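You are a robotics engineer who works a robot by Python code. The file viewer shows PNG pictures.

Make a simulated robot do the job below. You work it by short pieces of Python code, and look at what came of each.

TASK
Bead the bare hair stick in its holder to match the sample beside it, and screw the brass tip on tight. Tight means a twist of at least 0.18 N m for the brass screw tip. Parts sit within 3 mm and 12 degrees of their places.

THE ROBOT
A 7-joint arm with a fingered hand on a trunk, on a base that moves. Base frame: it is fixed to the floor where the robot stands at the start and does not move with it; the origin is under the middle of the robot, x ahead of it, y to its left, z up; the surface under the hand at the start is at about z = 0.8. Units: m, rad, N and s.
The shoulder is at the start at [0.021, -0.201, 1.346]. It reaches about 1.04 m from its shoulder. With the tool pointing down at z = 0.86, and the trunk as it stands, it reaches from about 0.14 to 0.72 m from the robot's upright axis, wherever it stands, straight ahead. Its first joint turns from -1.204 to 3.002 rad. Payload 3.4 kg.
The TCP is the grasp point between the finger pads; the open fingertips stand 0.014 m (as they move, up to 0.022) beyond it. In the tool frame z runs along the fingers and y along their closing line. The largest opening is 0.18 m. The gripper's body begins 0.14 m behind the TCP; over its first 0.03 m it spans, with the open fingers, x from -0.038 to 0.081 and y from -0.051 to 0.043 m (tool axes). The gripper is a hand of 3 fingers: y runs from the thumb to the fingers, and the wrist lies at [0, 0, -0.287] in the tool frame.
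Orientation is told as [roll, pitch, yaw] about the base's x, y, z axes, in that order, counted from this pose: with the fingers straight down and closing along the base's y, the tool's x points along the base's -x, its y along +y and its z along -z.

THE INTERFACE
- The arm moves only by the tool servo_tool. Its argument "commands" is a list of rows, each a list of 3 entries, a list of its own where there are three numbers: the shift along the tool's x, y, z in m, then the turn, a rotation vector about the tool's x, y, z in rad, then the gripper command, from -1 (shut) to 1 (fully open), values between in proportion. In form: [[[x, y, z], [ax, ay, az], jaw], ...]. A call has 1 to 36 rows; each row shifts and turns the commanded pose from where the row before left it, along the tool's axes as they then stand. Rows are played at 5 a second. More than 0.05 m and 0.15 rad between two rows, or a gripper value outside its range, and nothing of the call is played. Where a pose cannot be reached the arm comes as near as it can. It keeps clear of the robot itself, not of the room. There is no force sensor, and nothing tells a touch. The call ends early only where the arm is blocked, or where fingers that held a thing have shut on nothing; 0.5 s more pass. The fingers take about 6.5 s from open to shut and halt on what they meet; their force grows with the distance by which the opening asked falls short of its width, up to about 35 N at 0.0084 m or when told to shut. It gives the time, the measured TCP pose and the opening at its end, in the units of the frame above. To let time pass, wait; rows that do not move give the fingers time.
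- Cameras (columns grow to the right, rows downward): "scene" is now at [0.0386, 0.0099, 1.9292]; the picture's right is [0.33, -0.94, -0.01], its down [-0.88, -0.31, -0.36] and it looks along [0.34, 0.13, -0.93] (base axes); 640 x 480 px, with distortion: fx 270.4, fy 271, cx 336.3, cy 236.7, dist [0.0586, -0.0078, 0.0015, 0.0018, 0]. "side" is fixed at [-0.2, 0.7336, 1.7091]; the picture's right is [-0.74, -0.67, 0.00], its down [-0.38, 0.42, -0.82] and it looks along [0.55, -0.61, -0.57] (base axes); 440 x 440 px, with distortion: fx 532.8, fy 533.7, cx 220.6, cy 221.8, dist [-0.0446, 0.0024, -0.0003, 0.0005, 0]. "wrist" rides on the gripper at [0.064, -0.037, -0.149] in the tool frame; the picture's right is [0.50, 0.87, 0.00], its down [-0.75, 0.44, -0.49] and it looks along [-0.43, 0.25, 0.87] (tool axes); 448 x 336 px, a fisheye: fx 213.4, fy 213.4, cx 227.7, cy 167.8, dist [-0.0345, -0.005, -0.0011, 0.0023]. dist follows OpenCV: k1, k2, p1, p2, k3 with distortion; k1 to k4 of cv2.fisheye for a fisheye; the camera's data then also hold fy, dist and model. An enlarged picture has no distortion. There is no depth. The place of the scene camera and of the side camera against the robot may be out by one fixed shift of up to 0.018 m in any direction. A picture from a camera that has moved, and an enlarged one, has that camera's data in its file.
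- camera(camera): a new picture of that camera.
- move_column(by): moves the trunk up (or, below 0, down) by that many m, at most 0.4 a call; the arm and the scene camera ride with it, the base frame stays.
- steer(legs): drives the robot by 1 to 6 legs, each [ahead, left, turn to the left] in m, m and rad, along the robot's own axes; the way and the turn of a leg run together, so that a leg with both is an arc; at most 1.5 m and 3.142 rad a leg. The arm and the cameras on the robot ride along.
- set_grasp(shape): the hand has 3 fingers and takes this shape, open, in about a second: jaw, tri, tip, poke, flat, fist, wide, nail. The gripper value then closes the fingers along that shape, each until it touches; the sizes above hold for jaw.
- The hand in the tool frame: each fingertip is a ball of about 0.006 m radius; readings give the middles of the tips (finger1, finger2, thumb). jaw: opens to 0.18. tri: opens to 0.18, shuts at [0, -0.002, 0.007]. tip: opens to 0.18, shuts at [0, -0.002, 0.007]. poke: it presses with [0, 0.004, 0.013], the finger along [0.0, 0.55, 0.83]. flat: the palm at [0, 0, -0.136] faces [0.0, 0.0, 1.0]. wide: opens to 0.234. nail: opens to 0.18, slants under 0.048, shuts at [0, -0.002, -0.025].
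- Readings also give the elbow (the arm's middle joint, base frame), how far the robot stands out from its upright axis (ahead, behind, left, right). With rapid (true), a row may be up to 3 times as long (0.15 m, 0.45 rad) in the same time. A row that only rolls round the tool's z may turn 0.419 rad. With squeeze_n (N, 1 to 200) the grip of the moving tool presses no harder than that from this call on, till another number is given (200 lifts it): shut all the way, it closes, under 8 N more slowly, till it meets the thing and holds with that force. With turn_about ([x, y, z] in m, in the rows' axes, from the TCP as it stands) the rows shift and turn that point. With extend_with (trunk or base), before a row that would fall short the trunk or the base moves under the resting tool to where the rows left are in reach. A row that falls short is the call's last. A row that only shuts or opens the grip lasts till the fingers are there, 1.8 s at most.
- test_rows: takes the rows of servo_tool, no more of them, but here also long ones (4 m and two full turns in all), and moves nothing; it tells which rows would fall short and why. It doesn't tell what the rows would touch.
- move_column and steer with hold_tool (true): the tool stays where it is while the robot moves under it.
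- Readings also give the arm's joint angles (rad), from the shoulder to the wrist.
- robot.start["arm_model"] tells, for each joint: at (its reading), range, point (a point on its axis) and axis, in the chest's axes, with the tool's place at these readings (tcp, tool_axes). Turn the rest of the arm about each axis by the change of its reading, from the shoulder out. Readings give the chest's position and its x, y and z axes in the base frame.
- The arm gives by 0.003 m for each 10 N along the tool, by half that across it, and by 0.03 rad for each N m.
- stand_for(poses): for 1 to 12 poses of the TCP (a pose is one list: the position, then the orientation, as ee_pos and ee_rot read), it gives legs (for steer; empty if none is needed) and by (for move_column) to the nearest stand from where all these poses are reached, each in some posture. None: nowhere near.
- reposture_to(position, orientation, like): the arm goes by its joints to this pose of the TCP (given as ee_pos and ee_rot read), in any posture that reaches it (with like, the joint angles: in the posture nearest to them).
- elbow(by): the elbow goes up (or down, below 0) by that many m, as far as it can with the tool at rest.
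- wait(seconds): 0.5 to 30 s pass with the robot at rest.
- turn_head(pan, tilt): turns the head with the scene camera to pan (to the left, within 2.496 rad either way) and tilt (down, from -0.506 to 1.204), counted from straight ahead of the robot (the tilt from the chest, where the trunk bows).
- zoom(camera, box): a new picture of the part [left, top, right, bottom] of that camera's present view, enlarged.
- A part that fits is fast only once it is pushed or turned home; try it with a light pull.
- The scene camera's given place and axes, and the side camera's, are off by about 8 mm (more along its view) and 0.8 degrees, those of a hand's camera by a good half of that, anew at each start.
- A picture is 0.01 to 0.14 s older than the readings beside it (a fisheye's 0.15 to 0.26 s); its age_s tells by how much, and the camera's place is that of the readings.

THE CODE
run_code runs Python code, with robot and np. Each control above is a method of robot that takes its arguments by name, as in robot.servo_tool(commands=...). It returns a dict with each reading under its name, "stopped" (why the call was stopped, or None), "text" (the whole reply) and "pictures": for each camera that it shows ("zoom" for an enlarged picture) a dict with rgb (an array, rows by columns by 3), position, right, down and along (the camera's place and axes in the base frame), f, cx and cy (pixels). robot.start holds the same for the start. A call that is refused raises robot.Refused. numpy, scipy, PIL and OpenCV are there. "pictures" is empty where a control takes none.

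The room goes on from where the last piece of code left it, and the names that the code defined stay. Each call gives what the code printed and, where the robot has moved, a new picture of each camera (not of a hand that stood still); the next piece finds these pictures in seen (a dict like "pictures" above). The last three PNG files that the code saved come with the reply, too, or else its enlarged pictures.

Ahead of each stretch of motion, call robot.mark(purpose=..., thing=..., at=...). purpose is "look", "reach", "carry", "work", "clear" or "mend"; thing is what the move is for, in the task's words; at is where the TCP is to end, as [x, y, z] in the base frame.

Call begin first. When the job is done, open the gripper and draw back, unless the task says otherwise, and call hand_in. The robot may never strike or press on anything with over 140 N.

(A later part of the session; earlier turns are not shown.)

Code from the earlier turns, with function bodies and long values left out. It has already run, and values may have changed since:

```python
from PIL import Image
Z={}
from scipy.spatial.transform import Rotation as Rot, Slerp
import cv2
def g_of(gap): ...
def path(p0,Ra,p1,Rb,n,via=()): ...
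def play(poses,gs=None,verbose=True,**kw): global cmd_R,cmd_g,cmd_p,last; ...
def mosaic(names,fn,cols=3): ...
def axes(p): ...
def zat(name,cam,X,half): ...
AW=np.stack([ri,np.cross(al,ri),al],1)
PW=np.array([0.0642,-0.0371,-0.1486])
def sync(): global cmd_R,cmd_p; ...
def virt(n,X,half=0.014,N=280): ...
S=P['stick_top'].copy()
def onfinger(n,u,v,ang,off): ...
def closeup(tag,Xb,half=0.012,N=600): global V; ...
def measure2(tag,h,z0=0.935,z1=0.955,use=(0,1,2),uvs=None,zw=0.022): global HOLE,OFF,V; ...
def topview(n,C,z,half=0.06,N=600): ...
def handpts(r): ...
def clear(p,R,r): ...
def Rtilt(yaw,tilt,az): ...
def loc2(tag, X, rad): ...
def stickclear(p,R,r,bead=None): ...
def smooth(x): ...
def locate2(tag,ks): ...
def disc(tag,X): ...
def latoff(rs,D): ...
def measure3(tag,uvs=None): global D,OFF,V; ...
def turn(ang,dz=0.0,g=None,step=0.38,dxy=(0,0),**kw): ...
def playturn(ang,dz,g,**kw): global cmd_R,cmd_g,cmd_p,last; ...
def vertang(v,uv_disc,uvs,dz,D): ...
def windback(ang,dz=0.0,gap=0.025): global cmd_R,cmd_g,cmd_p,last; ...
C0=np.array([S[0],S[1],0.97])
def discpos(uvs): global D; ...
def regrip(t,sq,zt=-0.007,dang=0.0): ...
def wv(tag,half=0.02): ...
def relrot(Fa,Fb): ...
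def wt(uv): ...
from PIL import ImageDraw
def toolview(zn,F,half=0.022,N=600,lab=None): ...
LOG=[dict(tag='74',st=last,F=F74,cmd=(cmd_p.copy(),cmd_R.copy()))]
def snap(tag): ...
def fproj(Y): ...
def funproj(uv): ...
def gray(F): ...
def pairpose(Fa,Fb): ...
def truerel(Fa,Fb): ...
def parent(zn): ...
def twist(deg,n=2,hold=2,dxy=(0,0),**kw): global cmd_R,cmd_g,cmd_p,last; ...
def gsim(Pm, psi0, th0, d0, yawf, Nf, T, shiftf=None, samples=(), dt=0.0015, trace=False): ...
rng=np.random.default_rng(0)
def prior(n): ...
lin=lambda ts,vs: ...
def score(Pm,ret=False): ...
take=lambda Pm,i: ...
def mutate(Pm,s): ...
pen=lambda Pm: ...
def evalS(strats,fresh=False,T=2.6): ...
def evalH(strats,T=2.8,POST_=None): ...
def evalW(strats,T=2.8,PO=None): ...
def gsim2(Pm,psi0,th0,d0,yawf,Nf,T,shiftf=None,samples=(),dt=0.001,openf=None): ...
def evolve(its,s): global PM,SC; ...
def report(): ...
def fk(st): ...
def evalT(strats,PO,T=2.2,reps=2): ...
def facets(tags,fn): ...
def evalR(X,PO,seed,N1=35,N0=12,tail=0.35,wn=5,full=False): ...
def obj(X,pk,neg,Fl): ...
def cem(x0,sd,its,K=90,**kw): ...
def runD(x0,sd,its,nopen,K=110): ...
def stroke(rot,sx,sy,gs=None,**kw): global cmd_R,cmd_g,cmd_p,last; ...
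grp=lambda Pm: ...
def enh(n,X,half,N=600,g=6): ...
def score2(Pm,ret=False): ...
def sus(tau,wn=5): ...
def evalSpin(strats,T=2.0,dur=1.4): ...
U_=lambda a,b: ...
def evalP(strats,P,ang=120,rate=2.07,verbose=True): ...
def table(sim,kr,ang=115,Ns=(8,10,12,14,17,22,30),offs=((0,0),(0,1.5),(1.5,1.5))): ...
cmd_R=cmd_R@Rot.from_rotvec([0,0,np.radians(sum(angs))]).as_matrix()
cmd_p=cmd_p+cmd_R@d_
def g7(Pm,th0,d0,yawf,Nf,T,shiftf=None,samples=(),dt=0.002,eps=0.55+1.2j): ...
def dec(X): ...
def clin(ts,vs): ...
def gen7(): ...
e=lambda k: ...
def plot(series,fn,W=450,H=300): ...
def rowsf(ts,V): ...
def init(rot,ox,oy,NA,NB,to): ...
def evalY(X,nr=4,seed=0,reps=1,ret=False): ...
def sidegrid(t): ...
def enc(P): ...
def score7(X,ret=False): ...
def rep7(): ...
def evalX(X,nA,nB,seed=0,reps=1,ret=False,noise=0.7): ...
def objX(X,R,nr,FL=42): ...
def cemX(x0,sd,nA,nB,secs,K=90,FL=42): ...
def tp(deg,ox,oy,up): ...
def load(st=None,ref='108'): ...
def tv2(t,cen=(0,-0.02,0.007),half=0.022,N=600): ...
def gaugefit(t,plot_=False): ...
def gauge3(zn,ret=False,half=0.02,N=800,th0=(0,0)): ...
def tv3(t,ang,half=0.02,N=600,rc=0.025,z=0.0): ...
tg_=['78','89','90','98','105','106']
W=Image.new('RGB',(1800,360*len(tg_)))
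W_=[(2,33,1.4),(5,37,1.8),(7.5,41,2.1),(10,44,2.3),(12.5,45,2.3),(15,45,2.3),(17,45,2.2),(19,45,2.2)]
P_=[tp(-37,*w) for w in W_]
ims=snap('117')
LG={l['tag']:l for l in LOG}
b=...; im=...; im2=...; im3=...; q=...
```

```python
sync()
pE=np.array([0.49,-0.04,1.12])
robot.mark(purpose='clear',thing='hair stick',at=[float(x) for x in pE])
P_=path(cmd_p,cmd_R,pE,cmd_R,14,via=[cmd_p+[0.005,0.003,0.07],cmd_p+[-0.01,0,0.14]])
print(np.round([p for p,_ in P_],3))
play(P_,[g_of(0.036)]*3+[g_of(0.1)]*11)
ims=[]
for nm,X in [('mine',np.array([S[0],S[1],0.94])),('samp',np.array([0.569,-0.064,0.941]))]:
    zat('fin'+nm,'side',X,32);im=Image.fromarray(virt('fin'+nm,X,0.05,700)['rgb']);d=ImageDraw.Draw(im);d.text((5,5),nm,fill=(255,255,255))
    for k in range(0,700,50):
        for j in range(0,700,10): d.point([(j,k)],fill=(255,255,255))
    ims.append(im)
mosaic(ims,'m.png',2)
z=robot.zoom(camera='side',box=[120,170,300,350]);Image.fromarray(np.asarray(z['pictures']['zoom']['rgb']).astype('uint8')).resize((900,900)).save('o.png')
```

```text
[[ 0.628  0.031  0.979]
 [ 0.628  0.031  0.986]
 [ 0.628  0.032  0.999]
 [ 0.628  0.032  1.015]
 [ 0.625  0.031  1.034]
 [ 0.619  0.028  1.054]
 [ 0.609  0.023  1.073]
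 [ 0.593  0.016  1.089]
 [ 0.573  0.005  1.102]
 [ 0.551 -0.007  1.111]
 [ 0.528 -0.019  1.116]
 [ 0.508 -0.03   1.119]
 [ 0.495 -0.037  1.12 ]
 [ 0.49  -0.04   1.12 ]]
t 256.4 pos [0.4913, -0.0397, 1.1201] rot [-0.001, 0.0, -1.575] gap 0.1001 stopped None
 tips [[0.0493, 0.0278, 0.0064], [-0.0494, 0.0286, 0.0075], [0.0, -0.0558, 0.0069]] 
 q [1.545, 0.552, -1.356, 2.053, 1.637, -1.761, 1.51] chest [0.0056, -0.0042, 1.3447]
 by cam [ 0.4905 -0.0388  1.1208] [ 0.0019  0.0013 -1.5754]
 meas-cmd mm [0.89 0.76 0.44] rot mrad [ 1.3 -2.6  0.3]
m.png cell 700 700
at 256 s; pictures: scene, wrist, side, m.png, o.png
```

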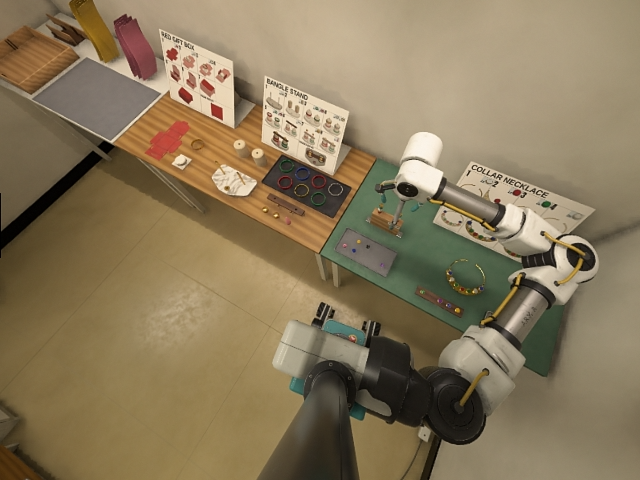

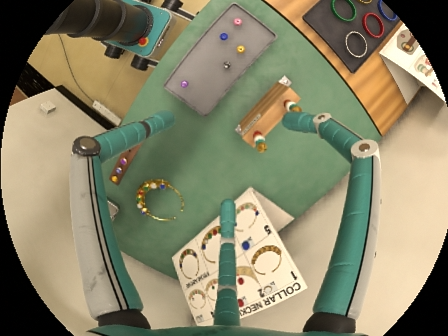

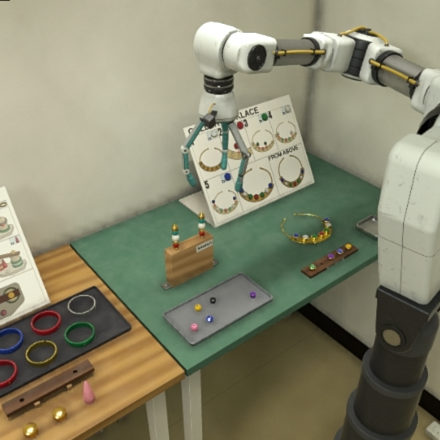

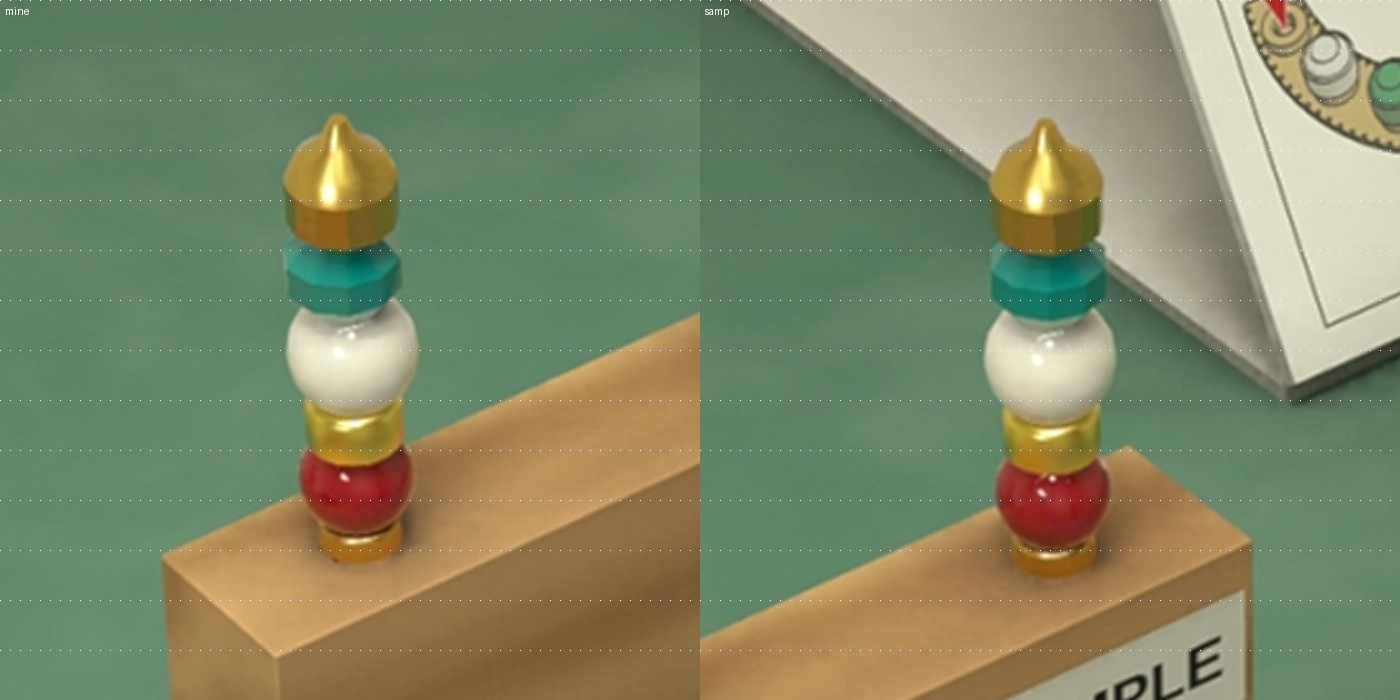

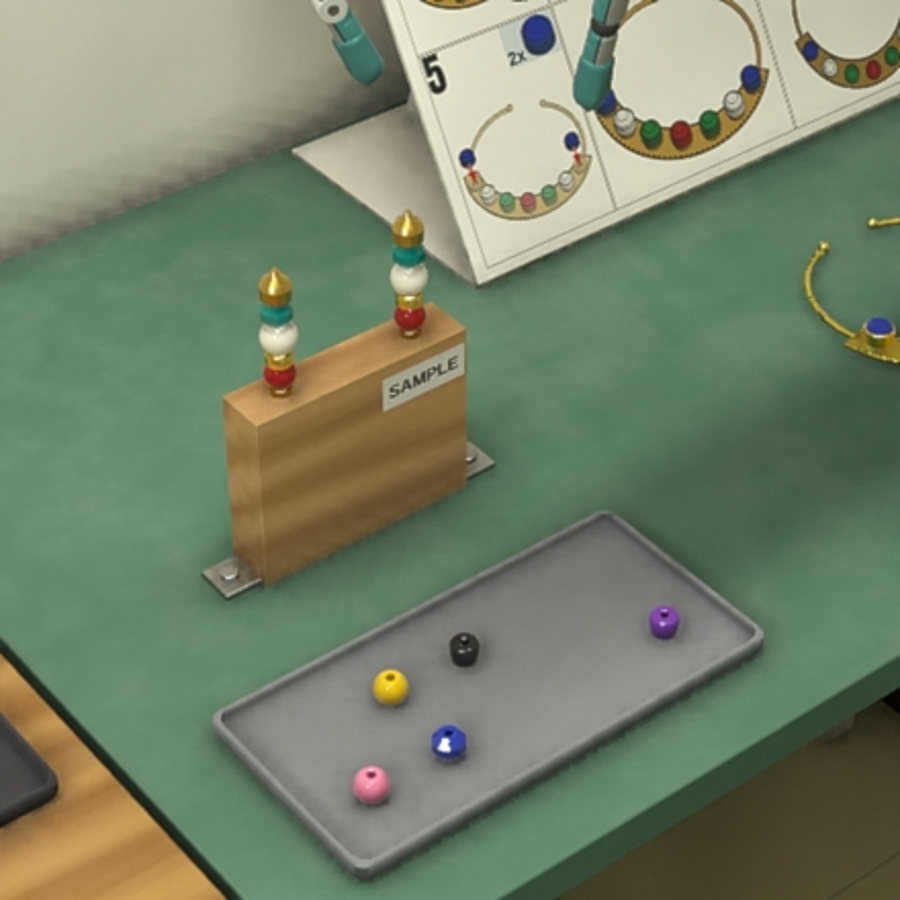

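Request:
hand_in()

```text
Handed in.
```

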